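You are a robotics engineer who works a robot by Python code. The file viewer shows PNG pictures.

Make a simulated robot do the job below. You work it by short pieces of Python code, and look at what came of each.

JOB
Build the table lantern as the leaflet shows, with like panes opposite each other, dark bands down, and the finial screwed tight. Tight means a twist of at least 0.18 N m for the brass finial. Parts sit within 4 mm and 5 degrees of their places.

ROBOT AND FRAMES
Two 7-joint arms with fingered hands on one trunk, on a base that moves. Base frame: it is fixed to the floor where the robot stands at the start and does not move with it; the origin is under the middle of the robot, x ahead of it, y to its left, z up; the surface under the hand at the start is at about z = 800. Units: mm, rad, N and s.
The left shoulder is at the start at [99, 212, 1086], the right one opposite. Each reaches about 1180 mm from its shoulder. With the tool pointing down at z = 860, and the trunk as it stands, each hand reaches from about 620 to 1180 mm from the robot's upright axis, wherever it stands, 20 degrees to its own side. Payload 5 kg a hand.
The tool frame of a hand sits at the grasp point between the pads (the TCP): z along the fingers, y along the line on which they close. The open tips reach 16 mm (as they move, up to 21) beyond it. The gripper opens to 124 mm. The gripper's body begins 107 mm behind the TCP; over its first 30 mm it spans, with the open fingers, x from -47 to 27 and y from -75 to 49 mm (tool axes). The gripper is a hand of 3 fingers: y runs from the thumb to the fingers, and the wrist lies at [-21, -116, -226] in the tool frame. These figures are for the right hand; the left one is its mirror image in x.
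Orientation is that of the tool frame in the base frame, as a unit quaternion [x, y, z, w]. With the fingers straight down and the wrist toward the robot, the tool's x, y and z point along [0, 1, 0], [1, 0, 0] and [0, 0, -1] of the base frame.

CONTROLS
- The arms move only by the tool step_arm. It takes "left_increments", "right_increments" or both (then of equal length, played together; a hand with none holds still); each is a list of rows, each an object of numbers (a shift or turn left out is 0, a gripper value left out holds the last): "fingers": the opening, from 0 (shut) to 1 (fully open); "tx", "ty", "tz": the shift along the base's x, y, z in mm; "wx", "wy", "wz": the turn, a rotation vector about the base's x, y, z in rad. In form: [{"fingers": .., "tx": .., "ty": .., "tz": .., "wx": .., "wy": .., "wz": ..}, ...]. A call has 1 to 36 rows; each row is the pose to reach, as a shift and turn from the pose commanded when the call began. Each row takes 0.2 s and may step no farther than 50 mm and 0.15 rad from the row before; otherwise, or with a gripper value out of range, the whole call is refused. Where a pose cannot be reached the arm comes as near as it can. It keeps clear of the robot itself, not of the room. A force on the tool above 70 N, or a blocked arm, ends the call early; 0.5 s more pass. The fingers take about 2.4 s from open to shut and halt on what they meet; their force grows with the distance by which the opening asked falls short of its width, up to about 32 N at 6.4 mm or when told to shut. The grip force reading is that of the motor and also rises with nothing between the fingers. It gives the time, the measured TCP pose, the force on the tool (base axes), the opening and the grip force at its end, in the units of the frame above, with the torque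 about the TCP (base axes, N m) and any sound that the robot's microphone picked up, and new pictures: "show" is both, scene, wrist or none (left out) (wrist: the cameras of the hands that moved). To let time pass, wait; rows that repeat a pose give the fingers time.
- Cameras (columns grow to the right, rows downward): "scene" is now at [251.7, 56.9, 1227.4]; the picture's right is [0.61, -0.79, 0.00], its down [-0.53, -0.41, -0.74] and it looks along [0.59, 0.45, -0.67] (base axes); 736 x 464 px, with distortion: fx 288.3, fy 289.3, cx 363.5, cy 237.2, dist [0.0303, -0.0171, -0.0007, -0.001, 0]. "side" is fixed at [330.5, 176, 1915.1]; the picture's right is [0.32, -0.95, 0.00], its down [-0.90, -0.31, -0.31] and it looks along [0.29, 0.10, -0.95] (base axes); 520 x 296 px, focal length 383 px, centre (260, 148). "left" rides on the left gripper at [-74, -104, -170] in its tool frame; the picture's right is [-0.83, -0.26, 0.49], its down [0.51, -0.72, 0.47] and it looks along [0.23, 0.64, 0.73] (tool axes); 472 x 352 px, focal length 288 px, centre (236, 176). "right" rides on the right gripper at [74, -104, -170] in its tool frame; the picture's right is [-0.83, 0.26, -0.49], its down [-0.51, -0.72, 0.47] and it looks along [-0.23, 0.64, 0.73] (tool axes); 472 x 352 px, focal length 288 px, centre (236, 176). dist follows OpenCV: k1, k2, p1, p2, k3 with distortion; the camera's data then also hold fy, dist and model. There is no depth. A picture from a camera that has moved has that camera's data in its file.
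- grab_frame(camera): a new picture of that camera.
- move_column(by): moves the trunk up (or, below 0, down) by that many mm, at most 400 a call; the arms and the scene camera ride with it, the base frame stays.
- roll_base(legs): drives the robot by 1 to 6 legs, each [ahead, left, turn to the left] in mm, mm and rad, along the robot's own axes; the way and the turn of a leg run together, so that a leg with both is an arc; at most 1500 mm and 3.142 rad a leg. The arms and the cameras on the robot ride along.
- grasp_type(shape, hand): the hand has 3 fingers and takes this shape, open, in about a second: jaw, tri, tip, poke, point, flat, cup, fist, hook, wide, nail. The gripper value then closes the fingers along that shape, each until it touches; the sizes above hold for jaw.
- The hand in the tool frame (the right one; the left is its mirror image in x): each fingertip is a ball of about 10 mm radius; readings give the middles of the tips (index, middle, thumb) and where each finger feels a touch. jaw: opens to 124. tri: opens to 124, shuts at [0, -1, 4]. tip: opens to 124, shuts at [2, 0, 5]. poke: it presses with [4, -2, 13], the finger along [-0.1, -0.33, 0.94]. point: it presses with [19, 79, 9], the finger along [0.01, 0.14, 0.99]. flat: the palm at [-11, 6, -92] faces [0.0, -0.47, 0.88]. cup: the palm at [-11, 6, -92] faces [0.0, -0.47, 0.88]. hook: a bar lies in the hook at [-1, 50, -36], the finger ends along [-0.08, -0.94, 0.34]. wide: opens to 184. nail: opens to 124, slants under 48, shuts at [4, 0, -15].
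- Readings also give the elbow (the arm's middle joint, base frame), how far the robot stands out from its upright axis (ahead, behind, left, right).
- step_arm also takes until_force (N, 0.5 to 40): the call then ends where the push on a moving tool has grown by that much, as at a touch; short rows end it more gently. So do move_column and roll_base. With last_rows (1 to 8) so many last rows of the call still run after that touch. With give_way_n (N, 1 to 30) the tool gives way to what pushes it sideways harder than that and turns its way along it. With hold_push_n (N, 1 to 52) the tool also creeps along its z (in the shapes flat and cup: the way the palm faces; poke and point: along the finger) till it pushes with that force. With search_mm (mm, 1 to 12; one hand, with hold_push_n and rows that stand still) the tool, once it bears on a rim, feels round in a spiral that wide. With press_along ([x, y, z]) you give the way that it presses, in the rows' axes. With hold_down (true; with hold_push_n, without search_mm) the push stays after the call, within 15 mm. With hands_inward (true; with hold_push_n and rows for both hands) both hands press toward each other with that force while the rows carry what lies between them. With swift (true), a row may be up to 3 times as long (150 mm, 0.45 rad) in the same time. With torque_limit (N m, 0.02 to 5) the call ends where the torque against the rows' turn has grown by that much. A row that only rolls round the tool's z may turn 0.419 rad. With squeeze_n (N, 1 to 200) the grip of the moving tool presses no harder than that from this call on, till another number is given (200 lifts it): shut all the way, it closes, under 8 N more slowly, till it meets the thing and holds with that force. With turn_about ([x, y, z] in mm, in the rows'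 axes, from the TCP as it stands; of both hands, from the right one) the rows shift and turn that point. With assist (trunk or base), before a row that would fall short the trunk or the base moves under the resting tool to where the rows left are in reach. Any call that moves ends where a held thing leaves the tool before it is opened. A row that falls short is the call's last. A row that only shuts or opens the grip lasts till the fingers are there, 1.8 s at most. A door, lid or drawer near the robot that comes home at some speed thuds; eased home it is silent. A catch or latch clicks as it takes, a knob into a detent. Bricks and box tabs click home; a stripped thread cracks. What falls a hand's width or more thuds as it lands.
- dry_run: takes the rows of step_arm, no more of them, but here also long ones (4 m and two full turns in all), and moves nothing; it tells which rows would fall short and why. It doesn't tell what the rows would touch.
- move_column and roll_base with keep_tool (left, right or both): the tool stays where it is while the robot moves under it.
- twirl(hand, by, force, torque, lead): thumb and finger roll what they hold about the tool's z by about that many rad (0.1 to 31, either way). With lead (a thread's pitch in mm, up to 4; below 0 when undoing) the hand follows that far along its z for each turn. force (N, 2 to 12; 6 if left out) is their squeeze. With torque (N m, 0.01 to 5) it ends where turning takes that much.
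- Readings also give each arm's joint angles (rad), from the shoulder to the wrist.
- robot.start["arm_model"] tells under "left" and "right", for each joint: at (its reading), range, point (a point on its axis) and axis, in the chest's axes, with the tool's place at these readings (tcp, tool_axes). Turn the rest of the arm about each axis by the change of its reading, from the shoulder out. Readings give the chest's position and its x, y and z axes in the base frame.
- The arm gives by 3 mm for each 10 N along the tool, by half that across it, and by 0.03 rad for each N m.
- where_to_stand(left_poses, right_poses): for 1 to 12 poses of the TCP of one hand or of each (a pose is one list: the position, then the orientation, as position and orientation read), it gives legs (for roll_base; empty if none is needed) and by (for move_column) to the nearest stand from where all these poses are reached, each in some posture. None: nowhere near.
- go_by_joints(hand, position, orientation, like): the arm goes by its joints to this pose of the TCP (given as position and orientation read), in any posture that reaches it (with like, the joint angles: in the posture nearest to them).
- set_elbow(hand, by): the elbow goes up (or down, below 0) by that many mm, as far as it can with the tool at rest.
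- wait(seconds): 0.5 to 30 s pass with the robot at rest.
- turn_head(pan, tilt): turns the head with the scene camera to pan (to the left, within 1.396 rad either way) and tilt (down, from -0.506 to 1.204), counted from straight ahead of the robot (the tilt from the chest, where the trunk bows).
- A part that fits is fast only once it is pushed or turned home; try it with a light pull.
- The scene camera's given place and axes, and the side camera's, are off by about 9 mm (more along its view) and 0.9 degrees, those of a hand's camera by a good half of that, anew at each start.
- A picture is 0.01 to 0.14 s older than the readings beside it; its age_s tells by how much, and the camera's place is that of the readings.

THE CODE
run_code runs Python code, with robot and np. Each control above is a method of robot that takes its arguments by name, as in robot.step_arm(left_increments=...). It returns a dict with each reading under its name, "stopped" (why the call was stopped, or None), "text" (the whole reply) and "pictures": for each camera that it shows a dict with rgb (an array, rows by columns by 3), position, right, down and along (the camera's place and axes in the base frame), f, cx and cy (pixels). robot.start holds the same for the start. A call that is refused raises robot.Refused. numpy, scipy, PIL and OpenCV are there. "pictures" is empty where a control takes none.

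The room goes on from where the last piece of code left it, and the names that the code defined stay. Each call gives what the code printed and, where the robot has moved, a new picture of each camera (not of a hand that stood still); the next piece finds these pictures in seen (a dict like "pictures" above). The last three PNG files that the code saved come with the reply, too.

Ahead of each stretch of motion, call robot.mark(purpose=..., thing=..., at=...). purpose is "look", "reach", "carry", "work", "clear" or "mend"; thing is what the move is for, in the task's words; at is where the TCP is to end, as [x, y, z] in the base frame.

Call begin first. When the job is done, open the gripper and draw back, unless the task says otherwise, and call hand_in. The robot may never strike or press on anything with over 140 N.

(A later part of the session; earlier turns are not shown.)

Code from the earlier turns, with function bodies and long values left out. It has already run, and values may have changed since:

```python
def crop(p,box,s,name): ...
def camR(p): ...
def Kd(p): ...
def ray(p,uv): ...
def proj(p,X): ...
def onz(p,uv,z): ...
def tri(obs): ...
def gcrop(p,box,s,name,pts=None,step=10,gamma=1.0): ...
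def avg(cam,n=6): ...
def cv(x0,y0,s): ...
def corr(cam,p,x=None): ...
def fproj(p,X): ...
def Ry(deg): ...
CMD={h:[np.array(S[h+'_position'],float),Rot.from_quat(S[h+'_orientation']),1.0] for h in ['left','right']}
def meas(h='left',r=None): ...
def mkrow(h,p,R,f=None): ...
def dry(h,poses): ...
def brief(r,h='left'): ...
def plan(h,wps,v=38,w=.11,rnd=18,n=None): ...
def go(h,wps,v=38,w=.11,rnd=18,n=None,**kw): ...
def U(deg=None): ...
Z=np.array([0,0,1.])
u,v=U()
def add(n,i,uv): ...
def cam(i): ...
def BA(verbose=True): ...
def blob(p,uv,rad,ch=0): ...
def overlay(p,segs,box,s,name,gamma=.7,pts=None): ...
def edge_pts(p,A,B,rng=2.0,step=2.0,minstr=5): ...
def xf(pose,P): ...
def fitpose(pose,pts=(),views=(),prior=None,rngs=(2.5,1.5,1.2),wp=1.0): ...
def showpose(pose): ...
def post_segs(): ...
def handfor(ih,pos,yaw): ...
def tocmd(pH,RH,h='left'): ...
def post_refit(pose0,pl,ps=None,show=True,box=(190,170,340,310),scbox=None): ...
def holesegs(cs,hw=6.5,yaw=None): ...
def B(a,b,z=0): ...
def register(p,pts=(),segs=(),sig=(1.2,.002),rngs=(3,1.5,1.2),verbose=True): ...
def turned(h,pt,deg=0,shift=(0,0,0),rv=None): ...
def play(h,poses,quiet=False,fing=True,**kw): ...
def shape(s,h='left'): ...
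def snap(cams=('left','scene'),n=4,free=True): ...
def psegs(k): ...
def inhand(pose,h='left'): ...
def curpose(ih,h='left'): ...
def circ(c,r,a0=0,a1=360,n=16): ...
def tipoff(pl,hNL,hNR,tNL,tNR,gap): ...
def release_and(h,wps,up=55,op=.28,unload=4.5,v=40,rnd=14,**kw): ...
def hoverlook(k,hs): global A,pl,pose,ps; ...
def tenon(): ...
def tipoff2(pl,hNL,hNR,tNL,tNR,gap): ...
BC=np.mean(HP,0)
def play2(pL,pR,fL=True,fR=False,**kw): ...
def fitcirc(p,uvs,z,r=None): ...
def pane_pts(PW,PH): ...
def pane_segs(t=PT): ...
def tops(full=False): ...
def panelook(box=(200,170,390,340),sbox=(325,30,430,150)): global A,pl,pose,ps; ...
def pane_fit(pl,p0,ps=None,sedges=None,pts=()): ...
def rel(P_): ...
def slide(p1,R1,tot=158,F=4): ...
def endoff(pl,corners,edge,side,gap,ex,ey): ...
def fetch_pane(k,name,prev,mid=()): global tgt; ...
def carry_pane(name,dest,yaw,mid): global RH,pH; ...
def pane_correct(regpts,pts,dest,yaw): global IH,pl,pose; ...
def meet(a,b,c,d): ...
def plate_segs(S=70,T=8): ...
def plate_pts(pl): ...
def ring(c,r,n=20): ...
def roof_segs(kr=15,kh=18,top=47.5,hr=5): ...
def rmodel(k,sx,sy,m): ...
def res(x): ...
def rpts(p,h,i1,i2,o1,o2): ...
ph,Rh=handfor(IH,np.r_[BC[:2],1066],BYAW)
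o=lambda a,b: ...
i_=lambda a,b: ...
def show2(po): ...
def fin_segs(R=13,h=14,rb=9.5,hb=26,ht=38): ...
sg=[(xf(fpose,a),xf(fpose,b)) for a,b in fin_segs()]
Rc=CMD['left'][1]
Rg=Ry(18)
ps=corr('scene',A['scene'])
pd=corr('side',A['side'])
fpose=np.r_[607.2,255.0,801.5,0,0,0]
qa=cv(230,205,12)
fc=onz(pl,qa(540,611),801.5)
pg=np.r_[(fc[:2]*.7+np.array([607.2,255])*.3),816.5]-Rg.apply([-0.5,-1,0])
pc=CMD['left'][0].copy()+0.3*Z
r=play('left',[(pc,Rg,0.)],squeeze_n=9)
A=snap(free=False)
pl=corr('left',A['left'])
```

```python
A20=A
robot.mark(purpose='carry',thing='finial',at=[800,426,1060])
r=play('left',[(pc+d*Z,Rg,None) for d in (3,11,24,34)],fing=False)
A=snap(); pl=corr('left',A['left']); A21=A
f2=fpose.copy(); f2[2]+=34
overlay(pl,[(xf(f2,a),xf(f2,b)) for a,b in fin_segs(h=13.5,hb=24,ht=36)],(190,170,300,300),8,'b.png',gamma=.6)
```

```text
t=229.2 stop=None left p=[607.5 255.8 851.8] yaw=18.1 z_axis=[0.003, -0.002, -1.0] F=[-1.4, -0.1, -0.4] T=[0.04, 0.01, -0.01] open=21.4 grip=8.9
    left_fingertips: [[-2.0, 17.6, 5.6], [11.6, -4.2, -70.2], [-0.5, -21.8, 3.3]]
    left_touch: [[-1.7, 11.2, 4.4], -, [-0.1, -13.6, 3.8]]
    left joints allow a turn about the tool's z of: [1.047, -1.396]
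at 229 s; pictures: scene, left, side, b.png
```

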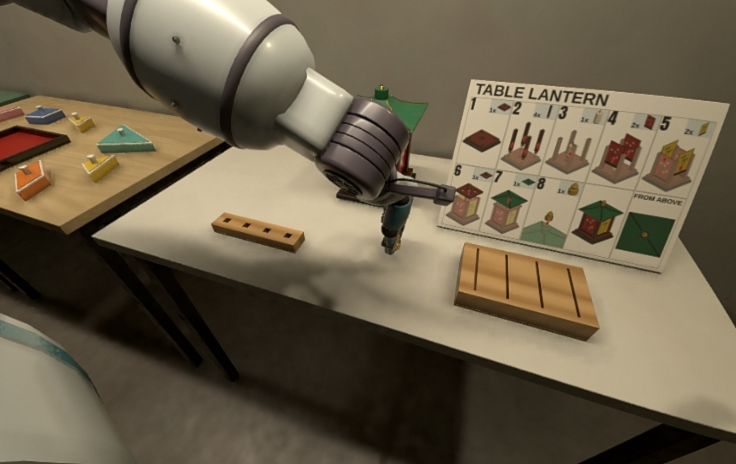

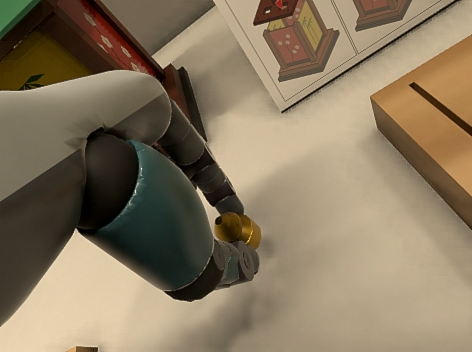

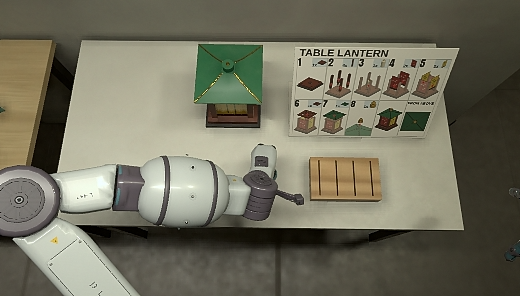

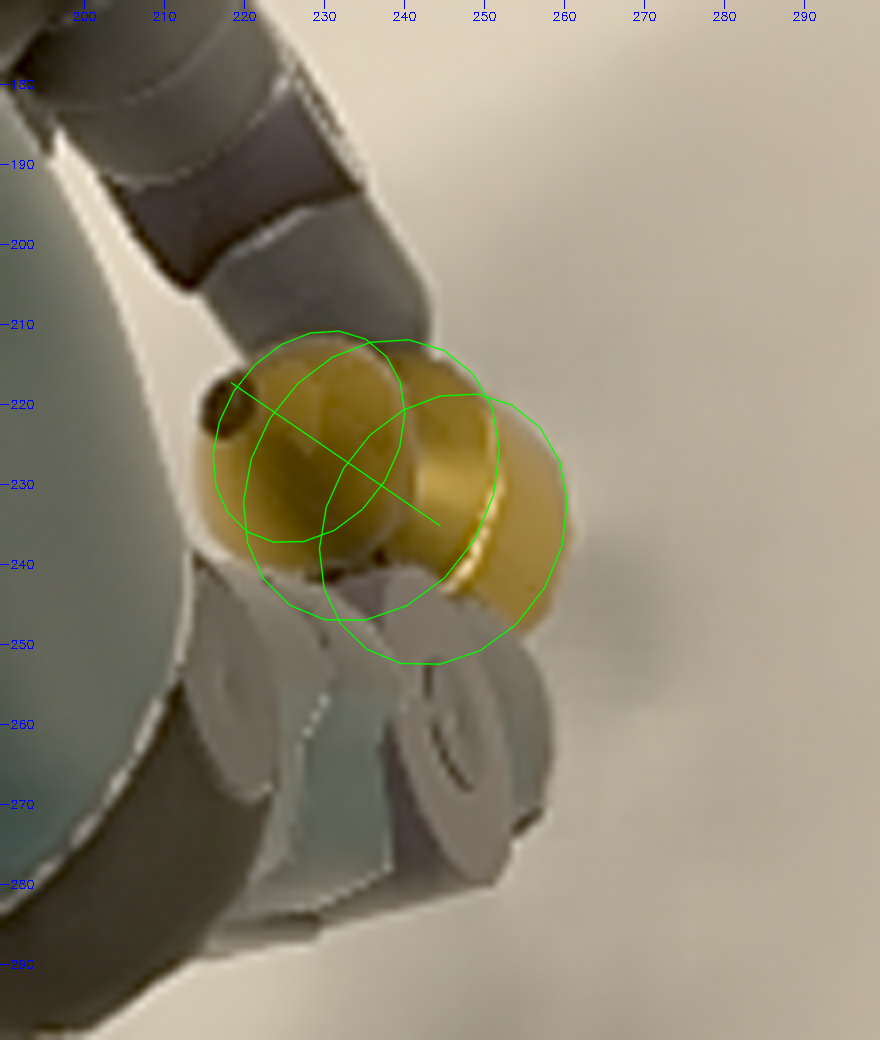

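```python
FI=np.array([-0.9,-1.2,15.3])
ph=np.r_[BC[:2]-0.3*u-0.6*v,1062.]-Rg.apply(FI); print(ph)
robot.mark(purpose='carry',thing='finial',at=[float(x) for x in ph-12*Z])
r=go('left',[(np.array([615,262,990.]),Rg),(np.array([680,320,1090.]),Rg),(ph+np.array([-25,-22,20]),Rg),(ph,Rg)],v=36,rnd=22)
A=snap(('left','scene','side')); pl=corr('left',A['left']); ps=corr('scene',A['scene']); pd=corr('side',A['side']); A22=A
f3=np.r_[ph+Rg.apply(FI),0,0,0]; rp=np.r_[BC[:2],997.3,0,0,np.radians(17.8)]
sg=[(xf(f3,a),xf(f3,b)) for a,b in fin_segs(h=13.5,hb=24,ht=36)]+[(xf(rp,a),xf(rp,b)) for a,b in roof_segs(kh=17.3,top=47.3)]+ring(xf(rp,(0,0,54)),3,10)
overlay(pl,sg,(200,195,300,285),10,'a.png',gamma=.6); gcrop(pl,(150,100,470,352),4,'b.png',gamma=.6); overlay(ps,sg,(355,50,410,105),18,'c.png',gamma=.6)
```

```text
Traceback (most recent call last):
  File "code124", line 2, in <module>
    ph=np.r_[BC[:2]-0.3*u-0.6*v,1062.]-Rg.apply(FI); print(ph)
             ~~~~~~^~~~~~
ValueError: operands could not be broadcast together with shapes (2,) (3,)
at 229 s; pictures: none, as the robot has not moved
```

```python
ph=np.r_[B(-0.3,-0.6,0)[:2],1062.]-Rg.apply(FI); print(ph)
robot.mark(purpose='carry',thing='finial',at=[float(x) for x in ph-12*Z])
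r=go('left',[(np.array([615,262,990.]),Rg),(np.array([680,320,1090.]),Rg),(ph+np.array([-25,-22,20]),Rg),(ph,Rg)],v=36,rnd=22)
A=snap(('left','scene','side')); pl=corr('left',A['left']); ps=corr('scene',A['scene']); pd=corr('side',A['side']); A22=A
f3=np.r_[ph+Rg.apply(FI),0,0,0]; rp=np.r_[BC[:2],997.3,0,0,np.radians(17.8)]
sg=[(xf(f3,a),xf(f3,b)) for a,b in fin_segs(h=13.5,hb=24,ht=36)]+[(xf(rp,a),xf(rp,b)) for a,b in roof_segs(kh=17.3,top=47.3)]+ring(xf(rp,(0,0,54)),3,10)
overlay(pl,sg,(200,195,300,285),10,'a.png',gamma=.6); gcrop(pl,(150,100,470,352),4,'b.png',gamma=.6); overlay(ps,sg,(355,50,410,105),18,'c.png',gamma=.6)
```

```text
[ 800.57  427.22 1077.3 ]
t=232.5 stop=None left p=[ 799.4  429.8 1077.5] yaw=18.0 z_axis=[0.004, 0.002, -1.0] F=[-0.6, 1.3, -0.1] T=[-0.02, 0.04, -0.01] open=21.2 grip=9.4
    left_fingertips: [[-1.6, 18.9, 5.3], [11.8, -3.3, -71.0], [-0.5, -21.8, 3.3]]
    left_touch: [[-1.8, 12.3, 5.6], -, [-1.0, -13.6, 2.6]]
    left joints allow a turn about the tool's z of: [2.618, -1.92]
at 233 s; pictures: scene, left, side, a.png, b.png, c.png
```

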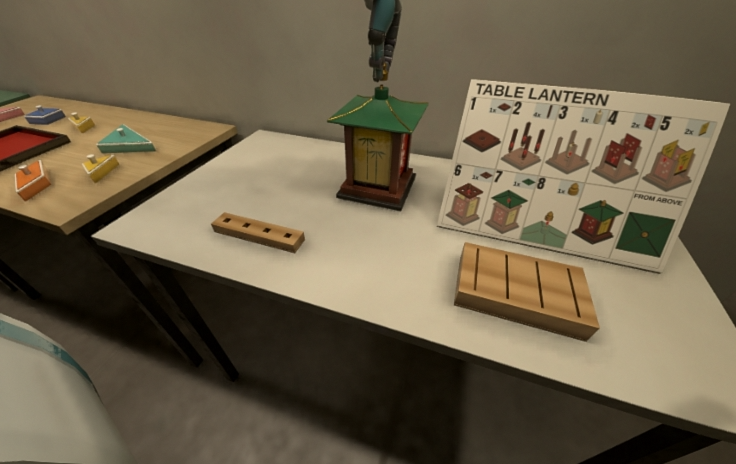

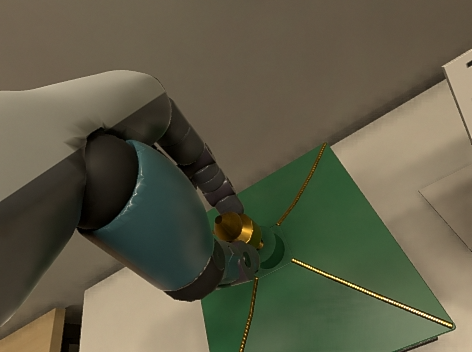

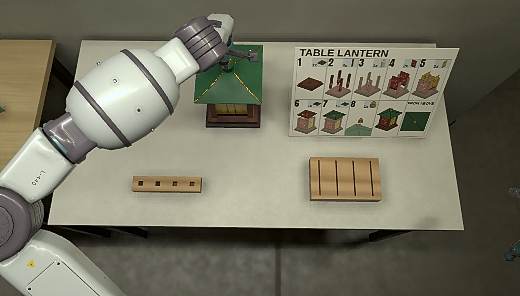

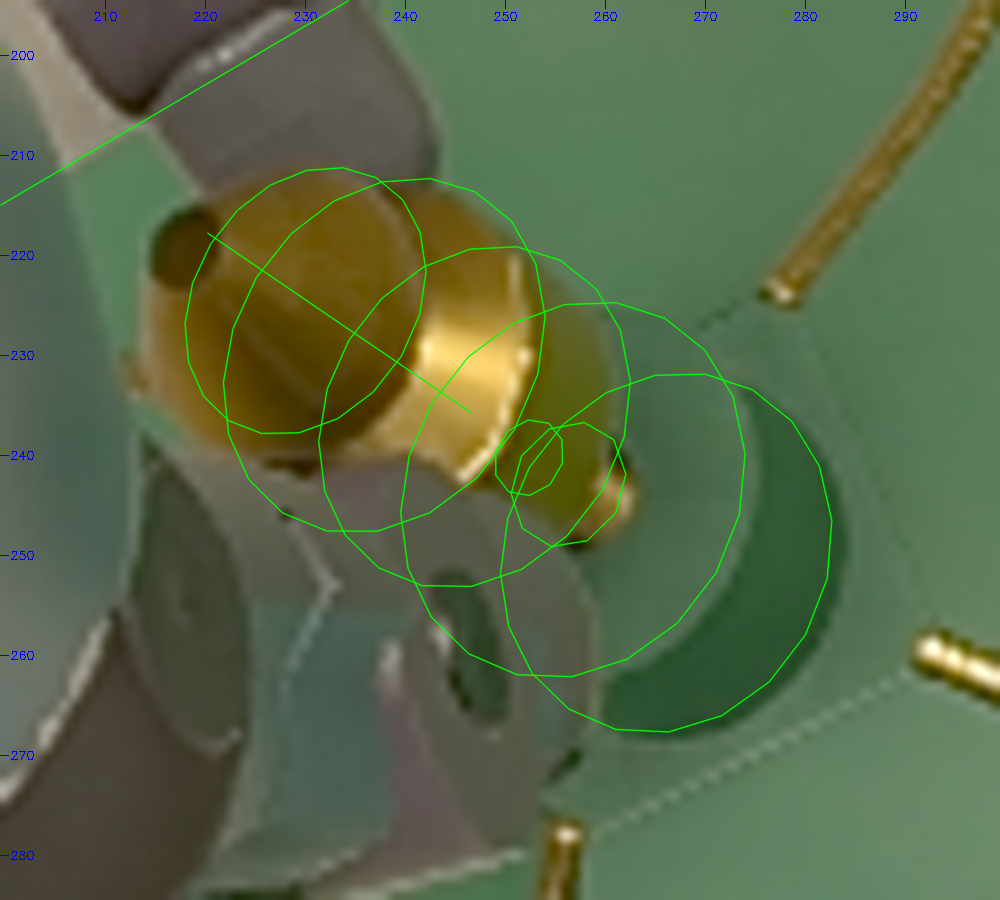

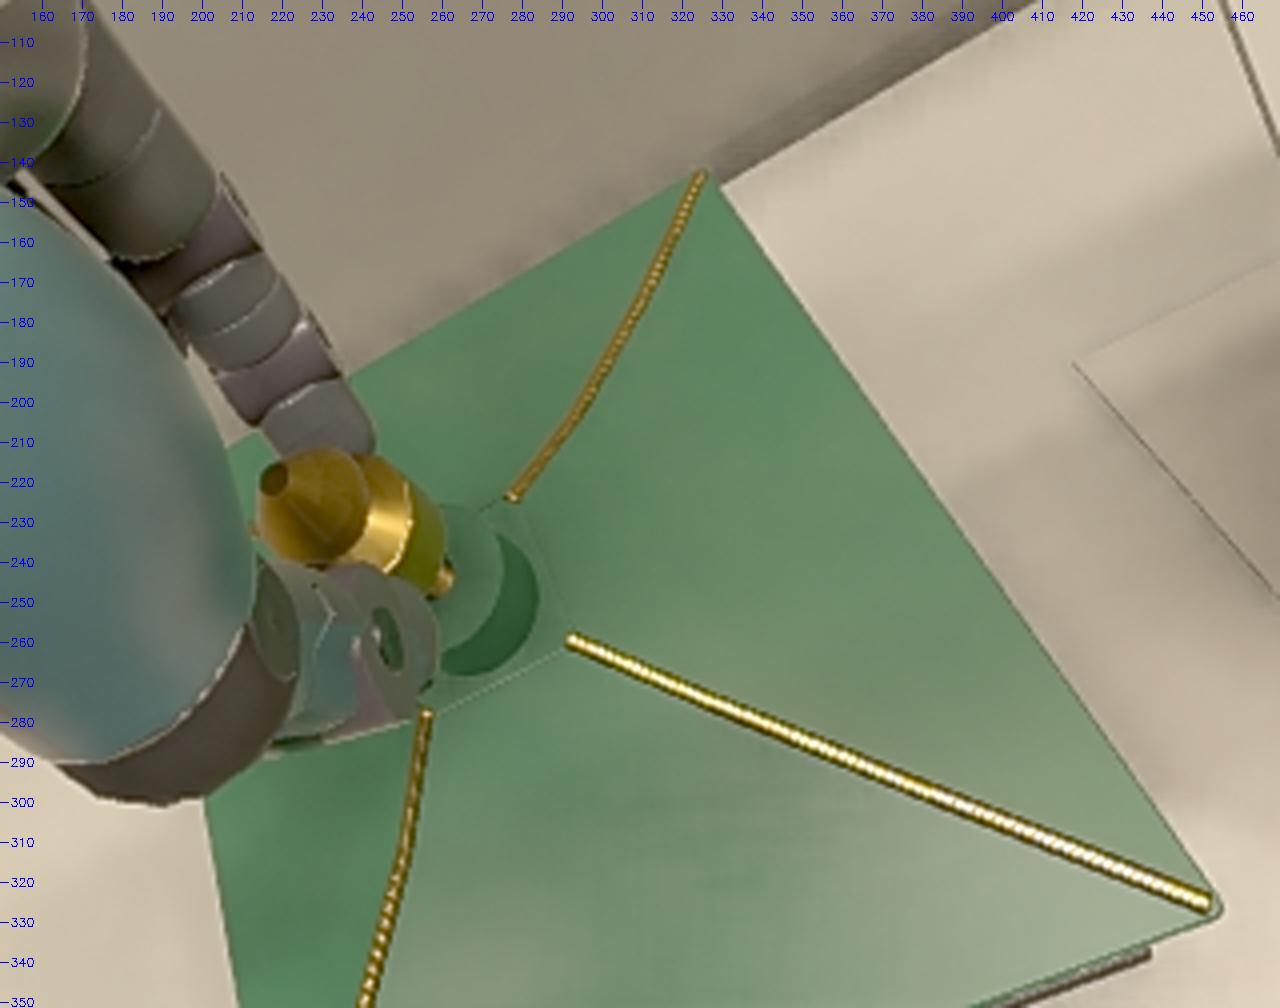

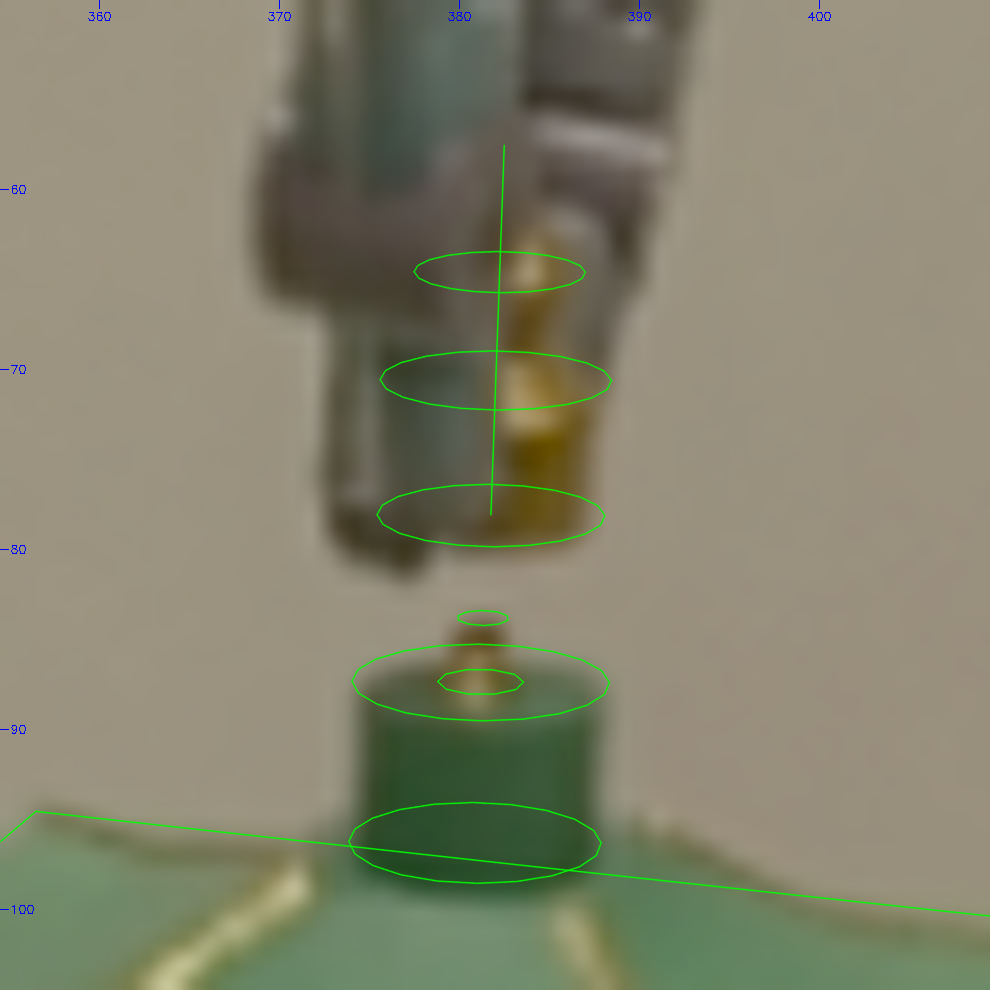

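```python
q=cv(150,100,4); qa=cv(200,195,10)
rr=fitpose(rp,[(pl,i_(1,-1),qa(781,293)),(pl,i_(-1,-1),qa(931,649)),(pl,i_(-1,1),qa(566,834)),(pl,o(1,-1),q(701,176)),(pl,o(-1,-1),q(1206,903))],prior=lambda x:np.r_[x[3:5]*100,(x[2]-996.5)*.2]); show2(rr)
zf=1077.3-15.5
qb=cv(190,170,8)
fb=onz(pl,np.array(qb(443,537))+[0.1,0.2],zf); ft=onz(pl,qa(186,247),zf+37)
print('finial bottom',rel(fb),'tip',rel(ft)); st=xf(rr,(0,0,47.3)); print('knob top',rel(st))
f3=np.r_[fb,0,0,0]
sg=[(xf(f3,a),xf(f3,b)) for a,b in fin_segs(h=13.5,hb=25,rb=10.3,ht=37)]+[(xf(rr,a),xf(rr,b)) for a,b in roof_segs(kh=17.3,top=47.3)]+ring(xf(rr,(0,0,47.3)),4,10)
overlay(pl,sg,(200,195,300,285),10,'a.png',gamma=.6);overlay(ps,sg,(355,50,410,105),18,'c.png',gamma=.6)
```

```text
fit rms 0.22 n 13
origin [798.71 425.07 998.04] yaw 18.0 axis (deg) [ 0.06 -0.03]
   hole low/top [-1.5  -1.19 39.59] [-1.49 -1.2  61.89]
finial bottom [-0.42  0.89 78.35] tip [ -1.03   0.73 115.35]
knob top [-1.49 -1.2  61.89]
at 233 s; pictures: a.png, c.png
```

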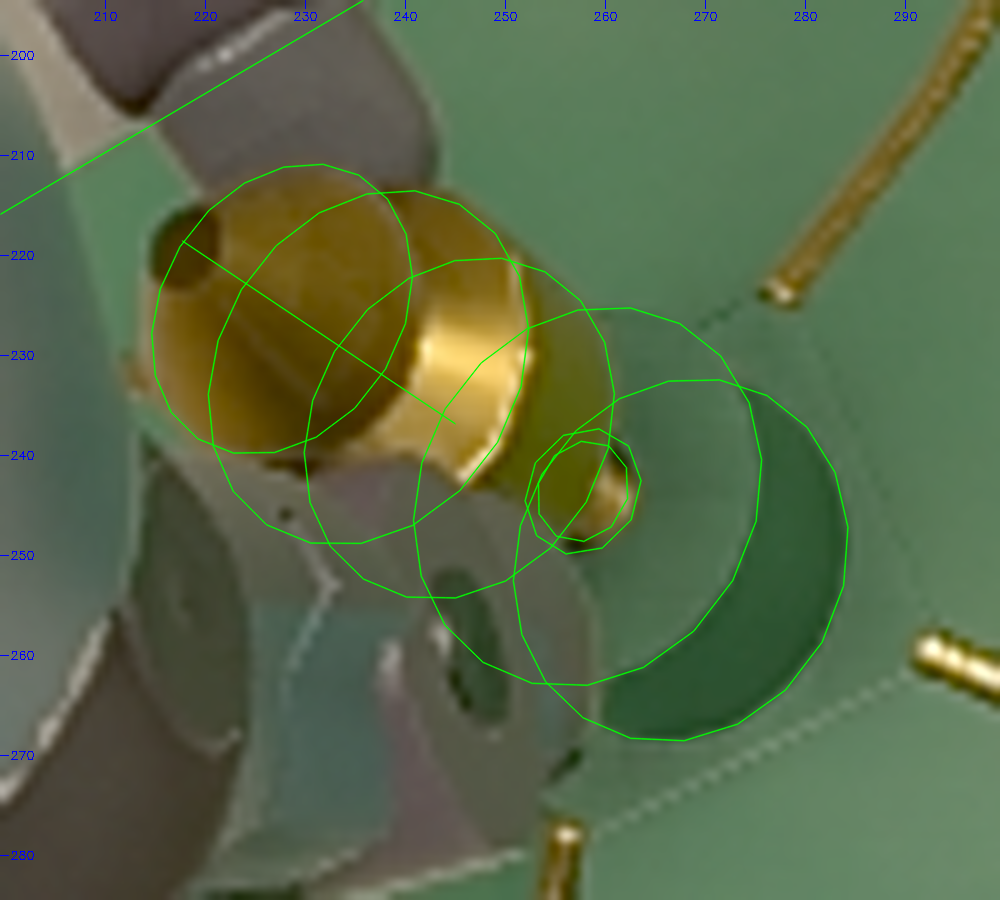

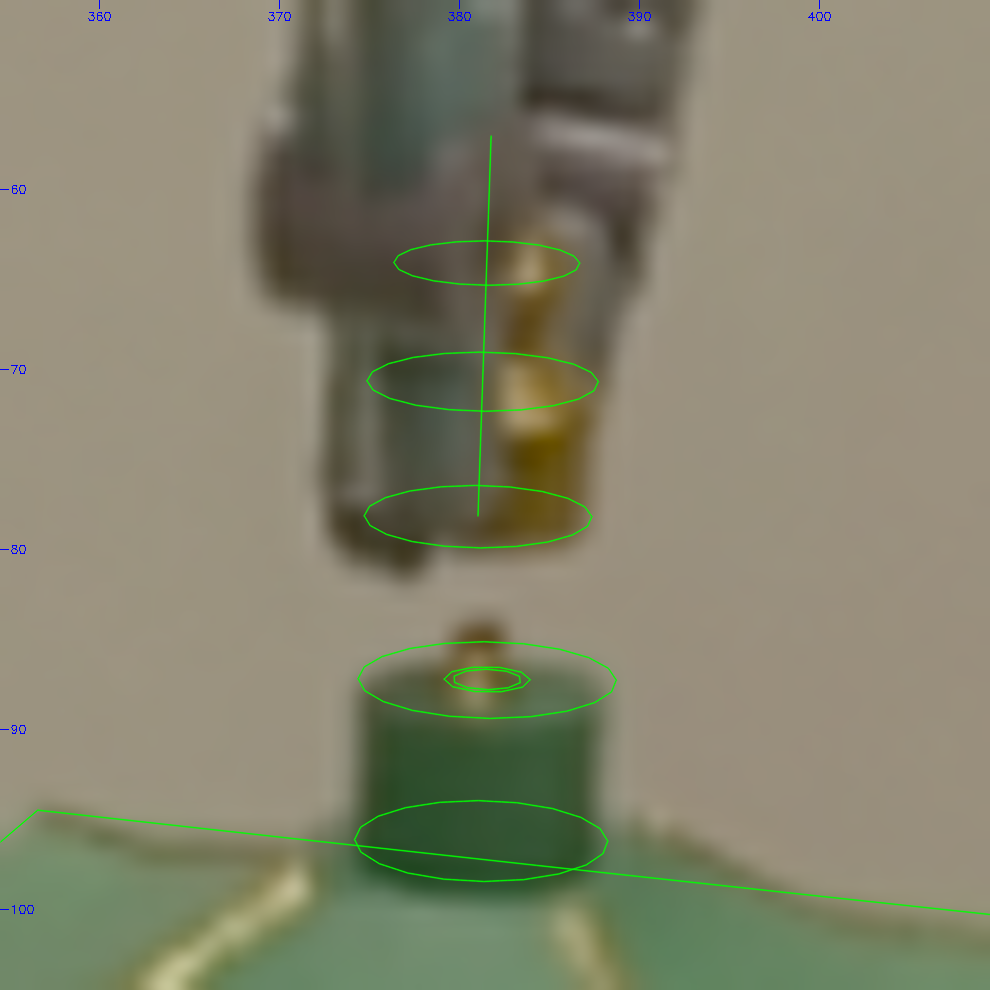

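```python
p1=CMD['left'][0]-1.0*u-1.9*v
r=play('left',[(p1-d*Z,Rg,None) for d in (2,4.5,7,9,10.5,12,13.5,15,16.5,18)],fing=False,until_force=2.5); print('sank',p1[2]-CMD['left'][0][2]); print(r['text'][-400:])
A=snap(('left','scene'),free=False); pl=corr('left',A['left']); ps=corr('scene',A['scene']); A23=A
gcrop(pl,(200,195,300,285),10,'a.png',gamma=.6); gcrop(ps,(355,50,410,105),18,'c.png',gamma=.6)
```

```text
t=234.5 stop=stopped in row 7 (left hand): the force on the tool changed by as much as was asked; the commanded pose now lies on the row's line, as far along as the tool got left p=[ 799.5  425.8 1067.3] yaw=18.0 z_axis=[0.007, 0.003, -1.0] F=[0.8, 1.0, 1.1] T=[-0.01, 0.0, -0.01] open=21.9 grip=8.8
    left_fingertips: [[-1.6, 18.9, 5.3], [11.8, -3.3, -71.0], [-0.5, -21.5, 2.6]]
    left_touch: [[-1.7, 12.2, 4.6], -, [-0.9, -13.6, 3.0]]
    left joints allow a turn about the tool's z of: [2.618, -1.92]
    stopped in row 7 (left hand): the force on the tool changed by as much as was asked; the commanded pose now lies on the row's line, as far along as the tool got
sank 9.974999999999909
[-276.0, 287.0]
robot x, y, heading: [1.3, -1.2, 0.004]
stands out: [855.0, 297.0, 693.0, 749.0]
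chest position: [81.1, 1.3, 1098.1]
chest axes: [[0.8079, 0.0, -0.5893], [0.0, 1.0, 0.0], [0.5893, 0.0, 0.8079]]
head pan, tilt: [0.656, 0.73]
stopped in row 7 (left hand): the force on the tool changed by as much as was asked; the commanded pose now lies on the row's line, as far along as the tool got
at 234 s; pictures: scene, left, side, a.png, c.png
```

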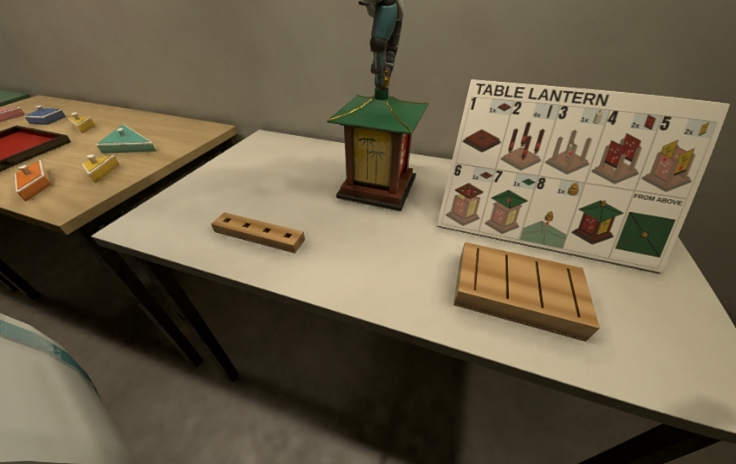

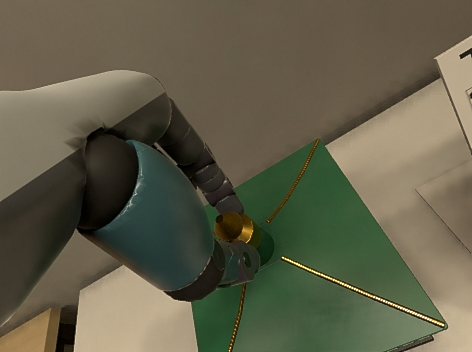

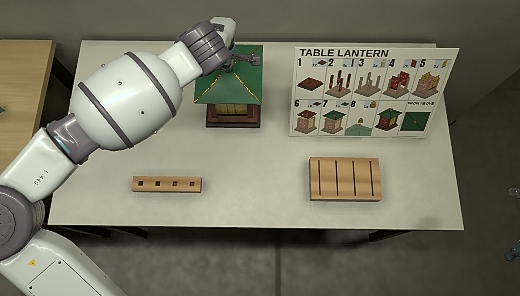

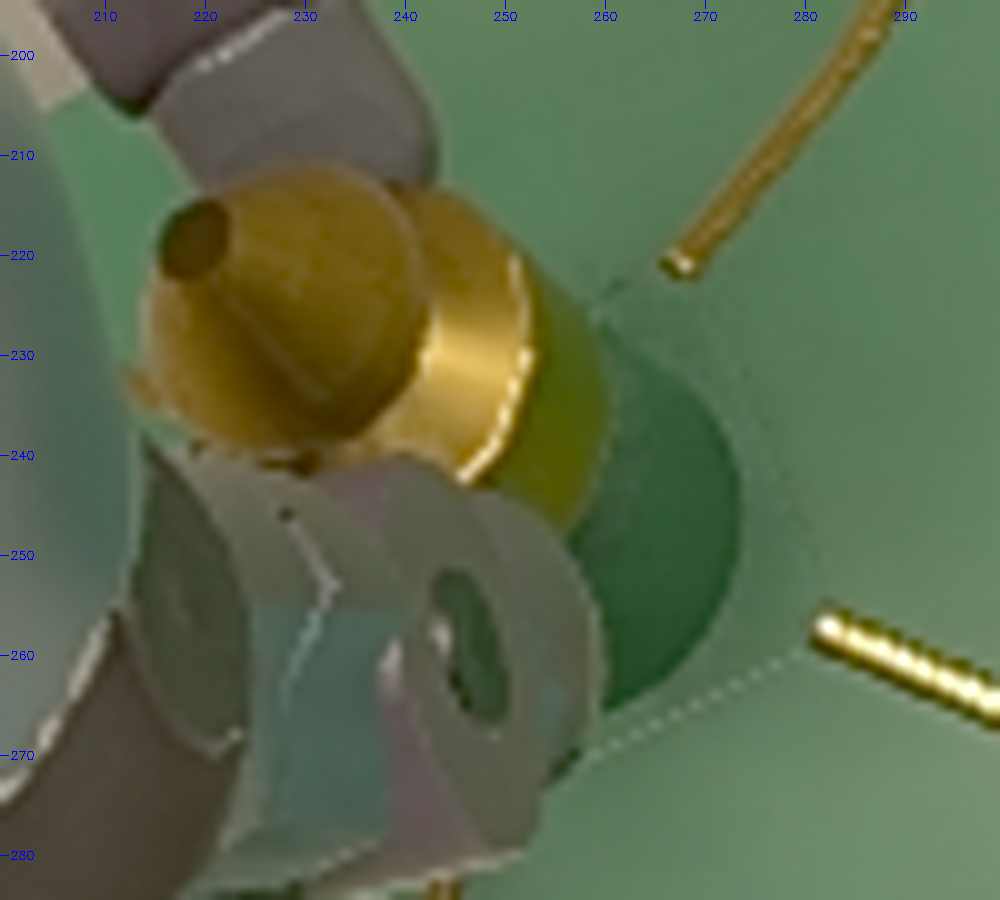

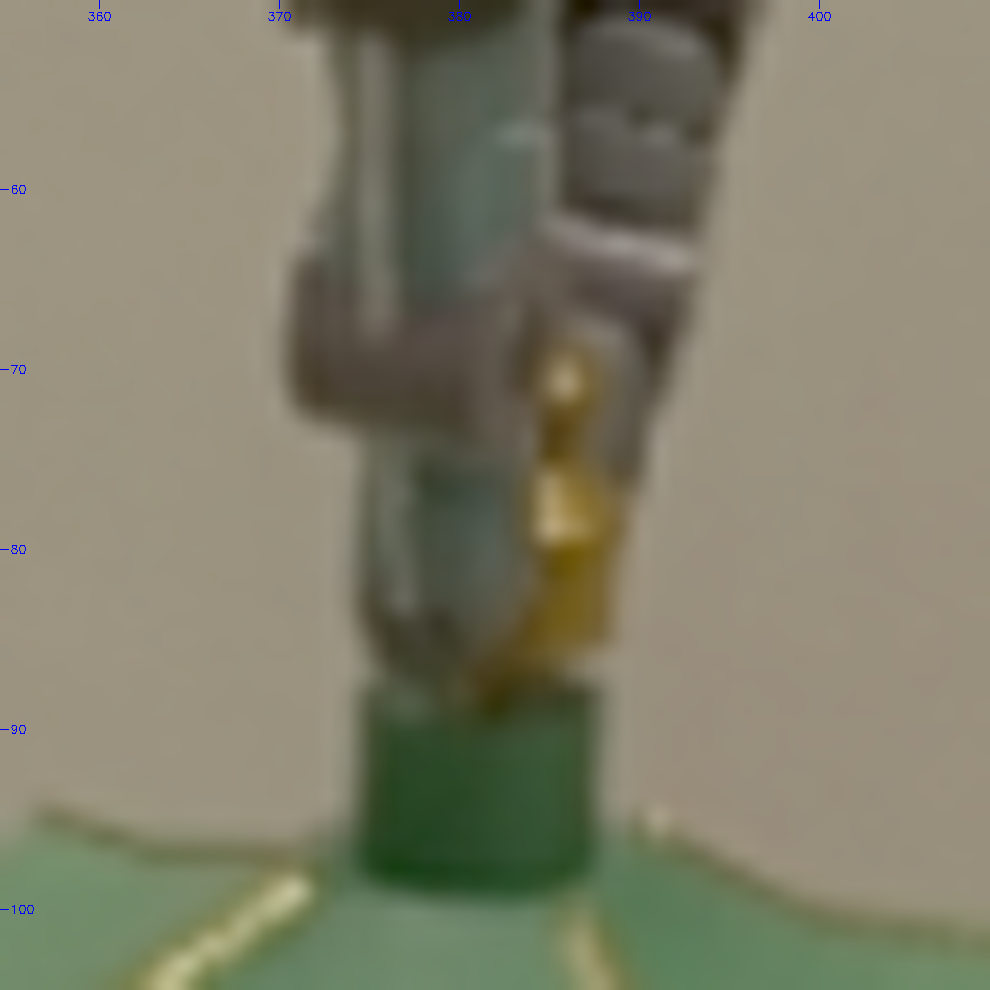

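```python
gcrop(pl,(150,100,470,352),4,'b.png',gamma=.6)
rr=fitpose(rr,[(pl,i_(1,-1),qa(680,264)),(pl,i_(-1,-1),qa(826,627)),(pl,o(1,-1),np.array([317.5,140.0])),(pl,o(-1,-1),np.array([444,324.0]))],prior=lambda x:np.r_[x[3:5]*300]); show2(rr)
zf=CMD['left'][0][2]-15.5
fb=onz(pl,np.array(qb(443,537))+[0.0,0.2],zf); ft=onz(pl,qa(195,240),zf+37)
print('finial bottom',rel(fb),'tip',rel(ft))
f3=np.r_[fb,0,0,0]
sg=[(xf(f3,a),xf(f3,b)) for a,b in fin_segs(h=13.5,hb=25,rb=10.3,ht=37)]+[(xf(rr,a),xf(rr,b)) for a,b in roof_segs(kh=17.3,top=47.3)]+ring(xf(rr,(0,0,47.3)),4,10)
overlay(pl,sg,(200,195,300,285),10,'a.png',gamma=.6);overlay(ps,sg,(355,50,410,105),18,'c.png',gamma=.6)
```

```text
fit rms 0.3 n 10
origin [798.57 425.55 998.49] yaw 18.0 axis (deg) [ 0.02 -0.  ]
   hole low/top [-1.51 -0.67 40.04] [-1.5  -0.68 62.34]
finial bottom [-1.33 -2.69 68.38] tip [ -1.94  -3.67 105.38]
at 234 s; pictures: b.png, a.png, c.png
```

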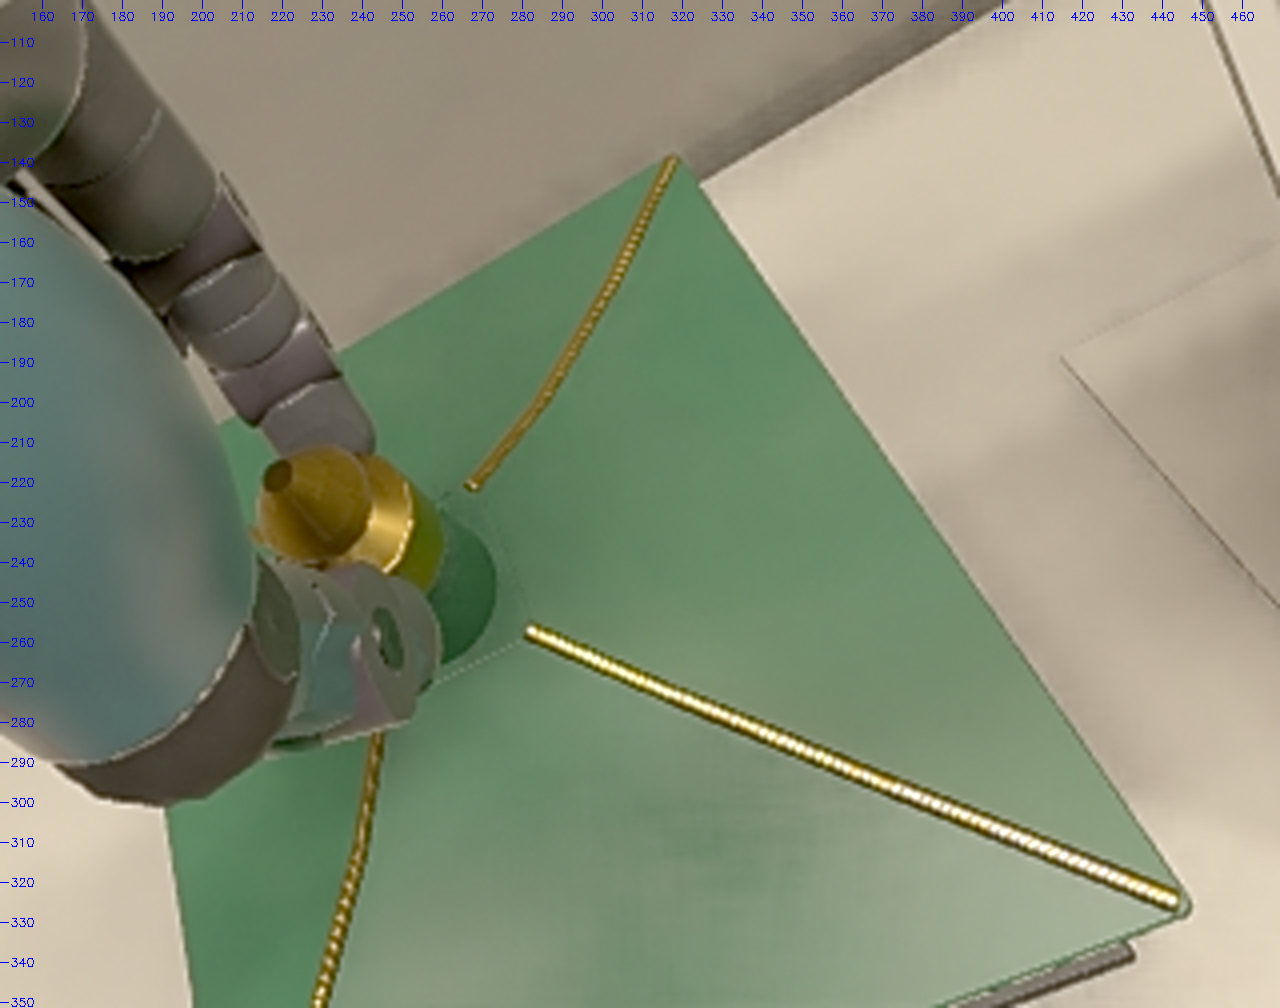

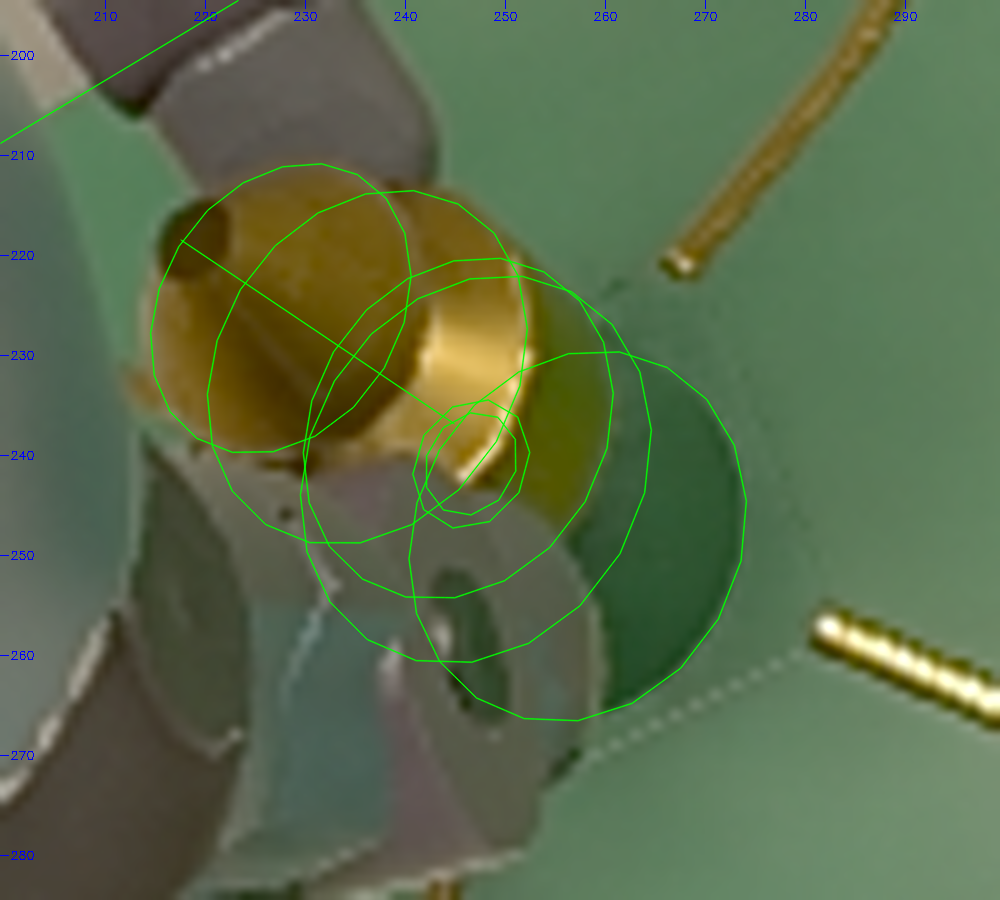

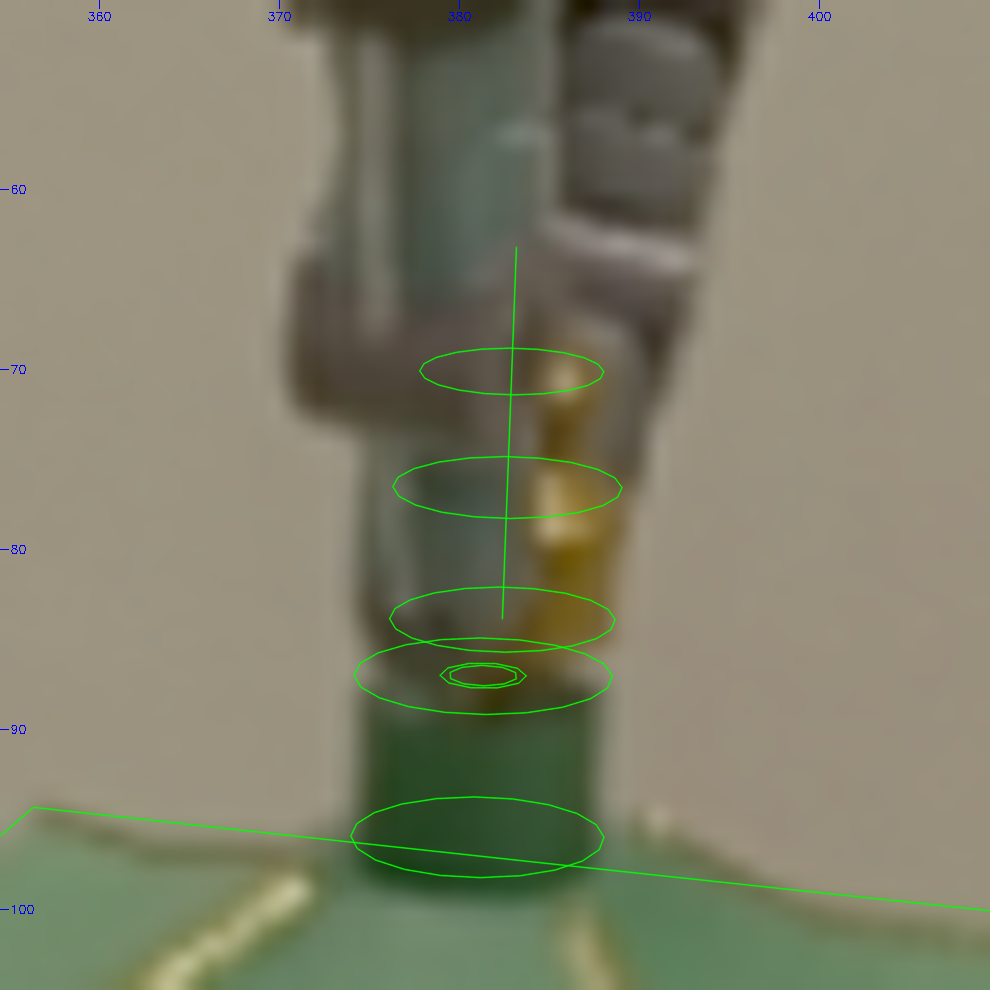

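```python
robot.mark(purpose='work',thing='finial',at=[float(x) for x in CMD['left'][0]+1.8*v-2*Z])
p1=CMD['left'][0]+1.8*v-0.2*u
r=play('left',[(p1-d*Z,Rg,None) for d in (-.3,0.3,1,2,3,4,5,6)],fing=False,until_force=3); print('sank',p1[2]-CMD['left'][0][2])
A=snap(('left','scene'),free=False); pl=corr('left',A['left']); ps=corr('scene',A['scene']); A24=A
gcrop(pl,(200,195,300,285),10,'a.png',gamma=.6); gcrop(pl,(150,100,470,352),4,'b.png',gamma=.6); gcrop(ps,(355,50,410,105),18,'c.png',gamma=.6)
```

```text
t=236.4 stop=stopped in row 7 (left hand): the force on the tool changed by as much as was asked; the commanded pose now lies on the row's line, as far along as the tool got left p=[ 800.   428.1 1065.6] yaw=18.0 z_axis=[0.007, 0.003, -1.0] F=[0.3, 0.2, 0.4] T=[-0.02, 0.03, 0.01] open=21.0 grip=9.0
    left_fingertips: [[-1.9, 16.8, 5.5], [11.8, -3.3, -71.0], [0.3, -20.8, 2.1]]
    left_touch: [[-2.3, 11.9, 4.7], -, [0.2, -14.3, 3.2]]
    left joints allow a turn about the tool's z of: [2.793, -1.92]
    stopped in row 7 (left hand): the force on the tool changed by as much as was asked; the commanded pose now lies on the row's line, as far along as the tool got
sank 1.75
at 236 s; pictures: scene, side, a.png, b.png, c.png
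```

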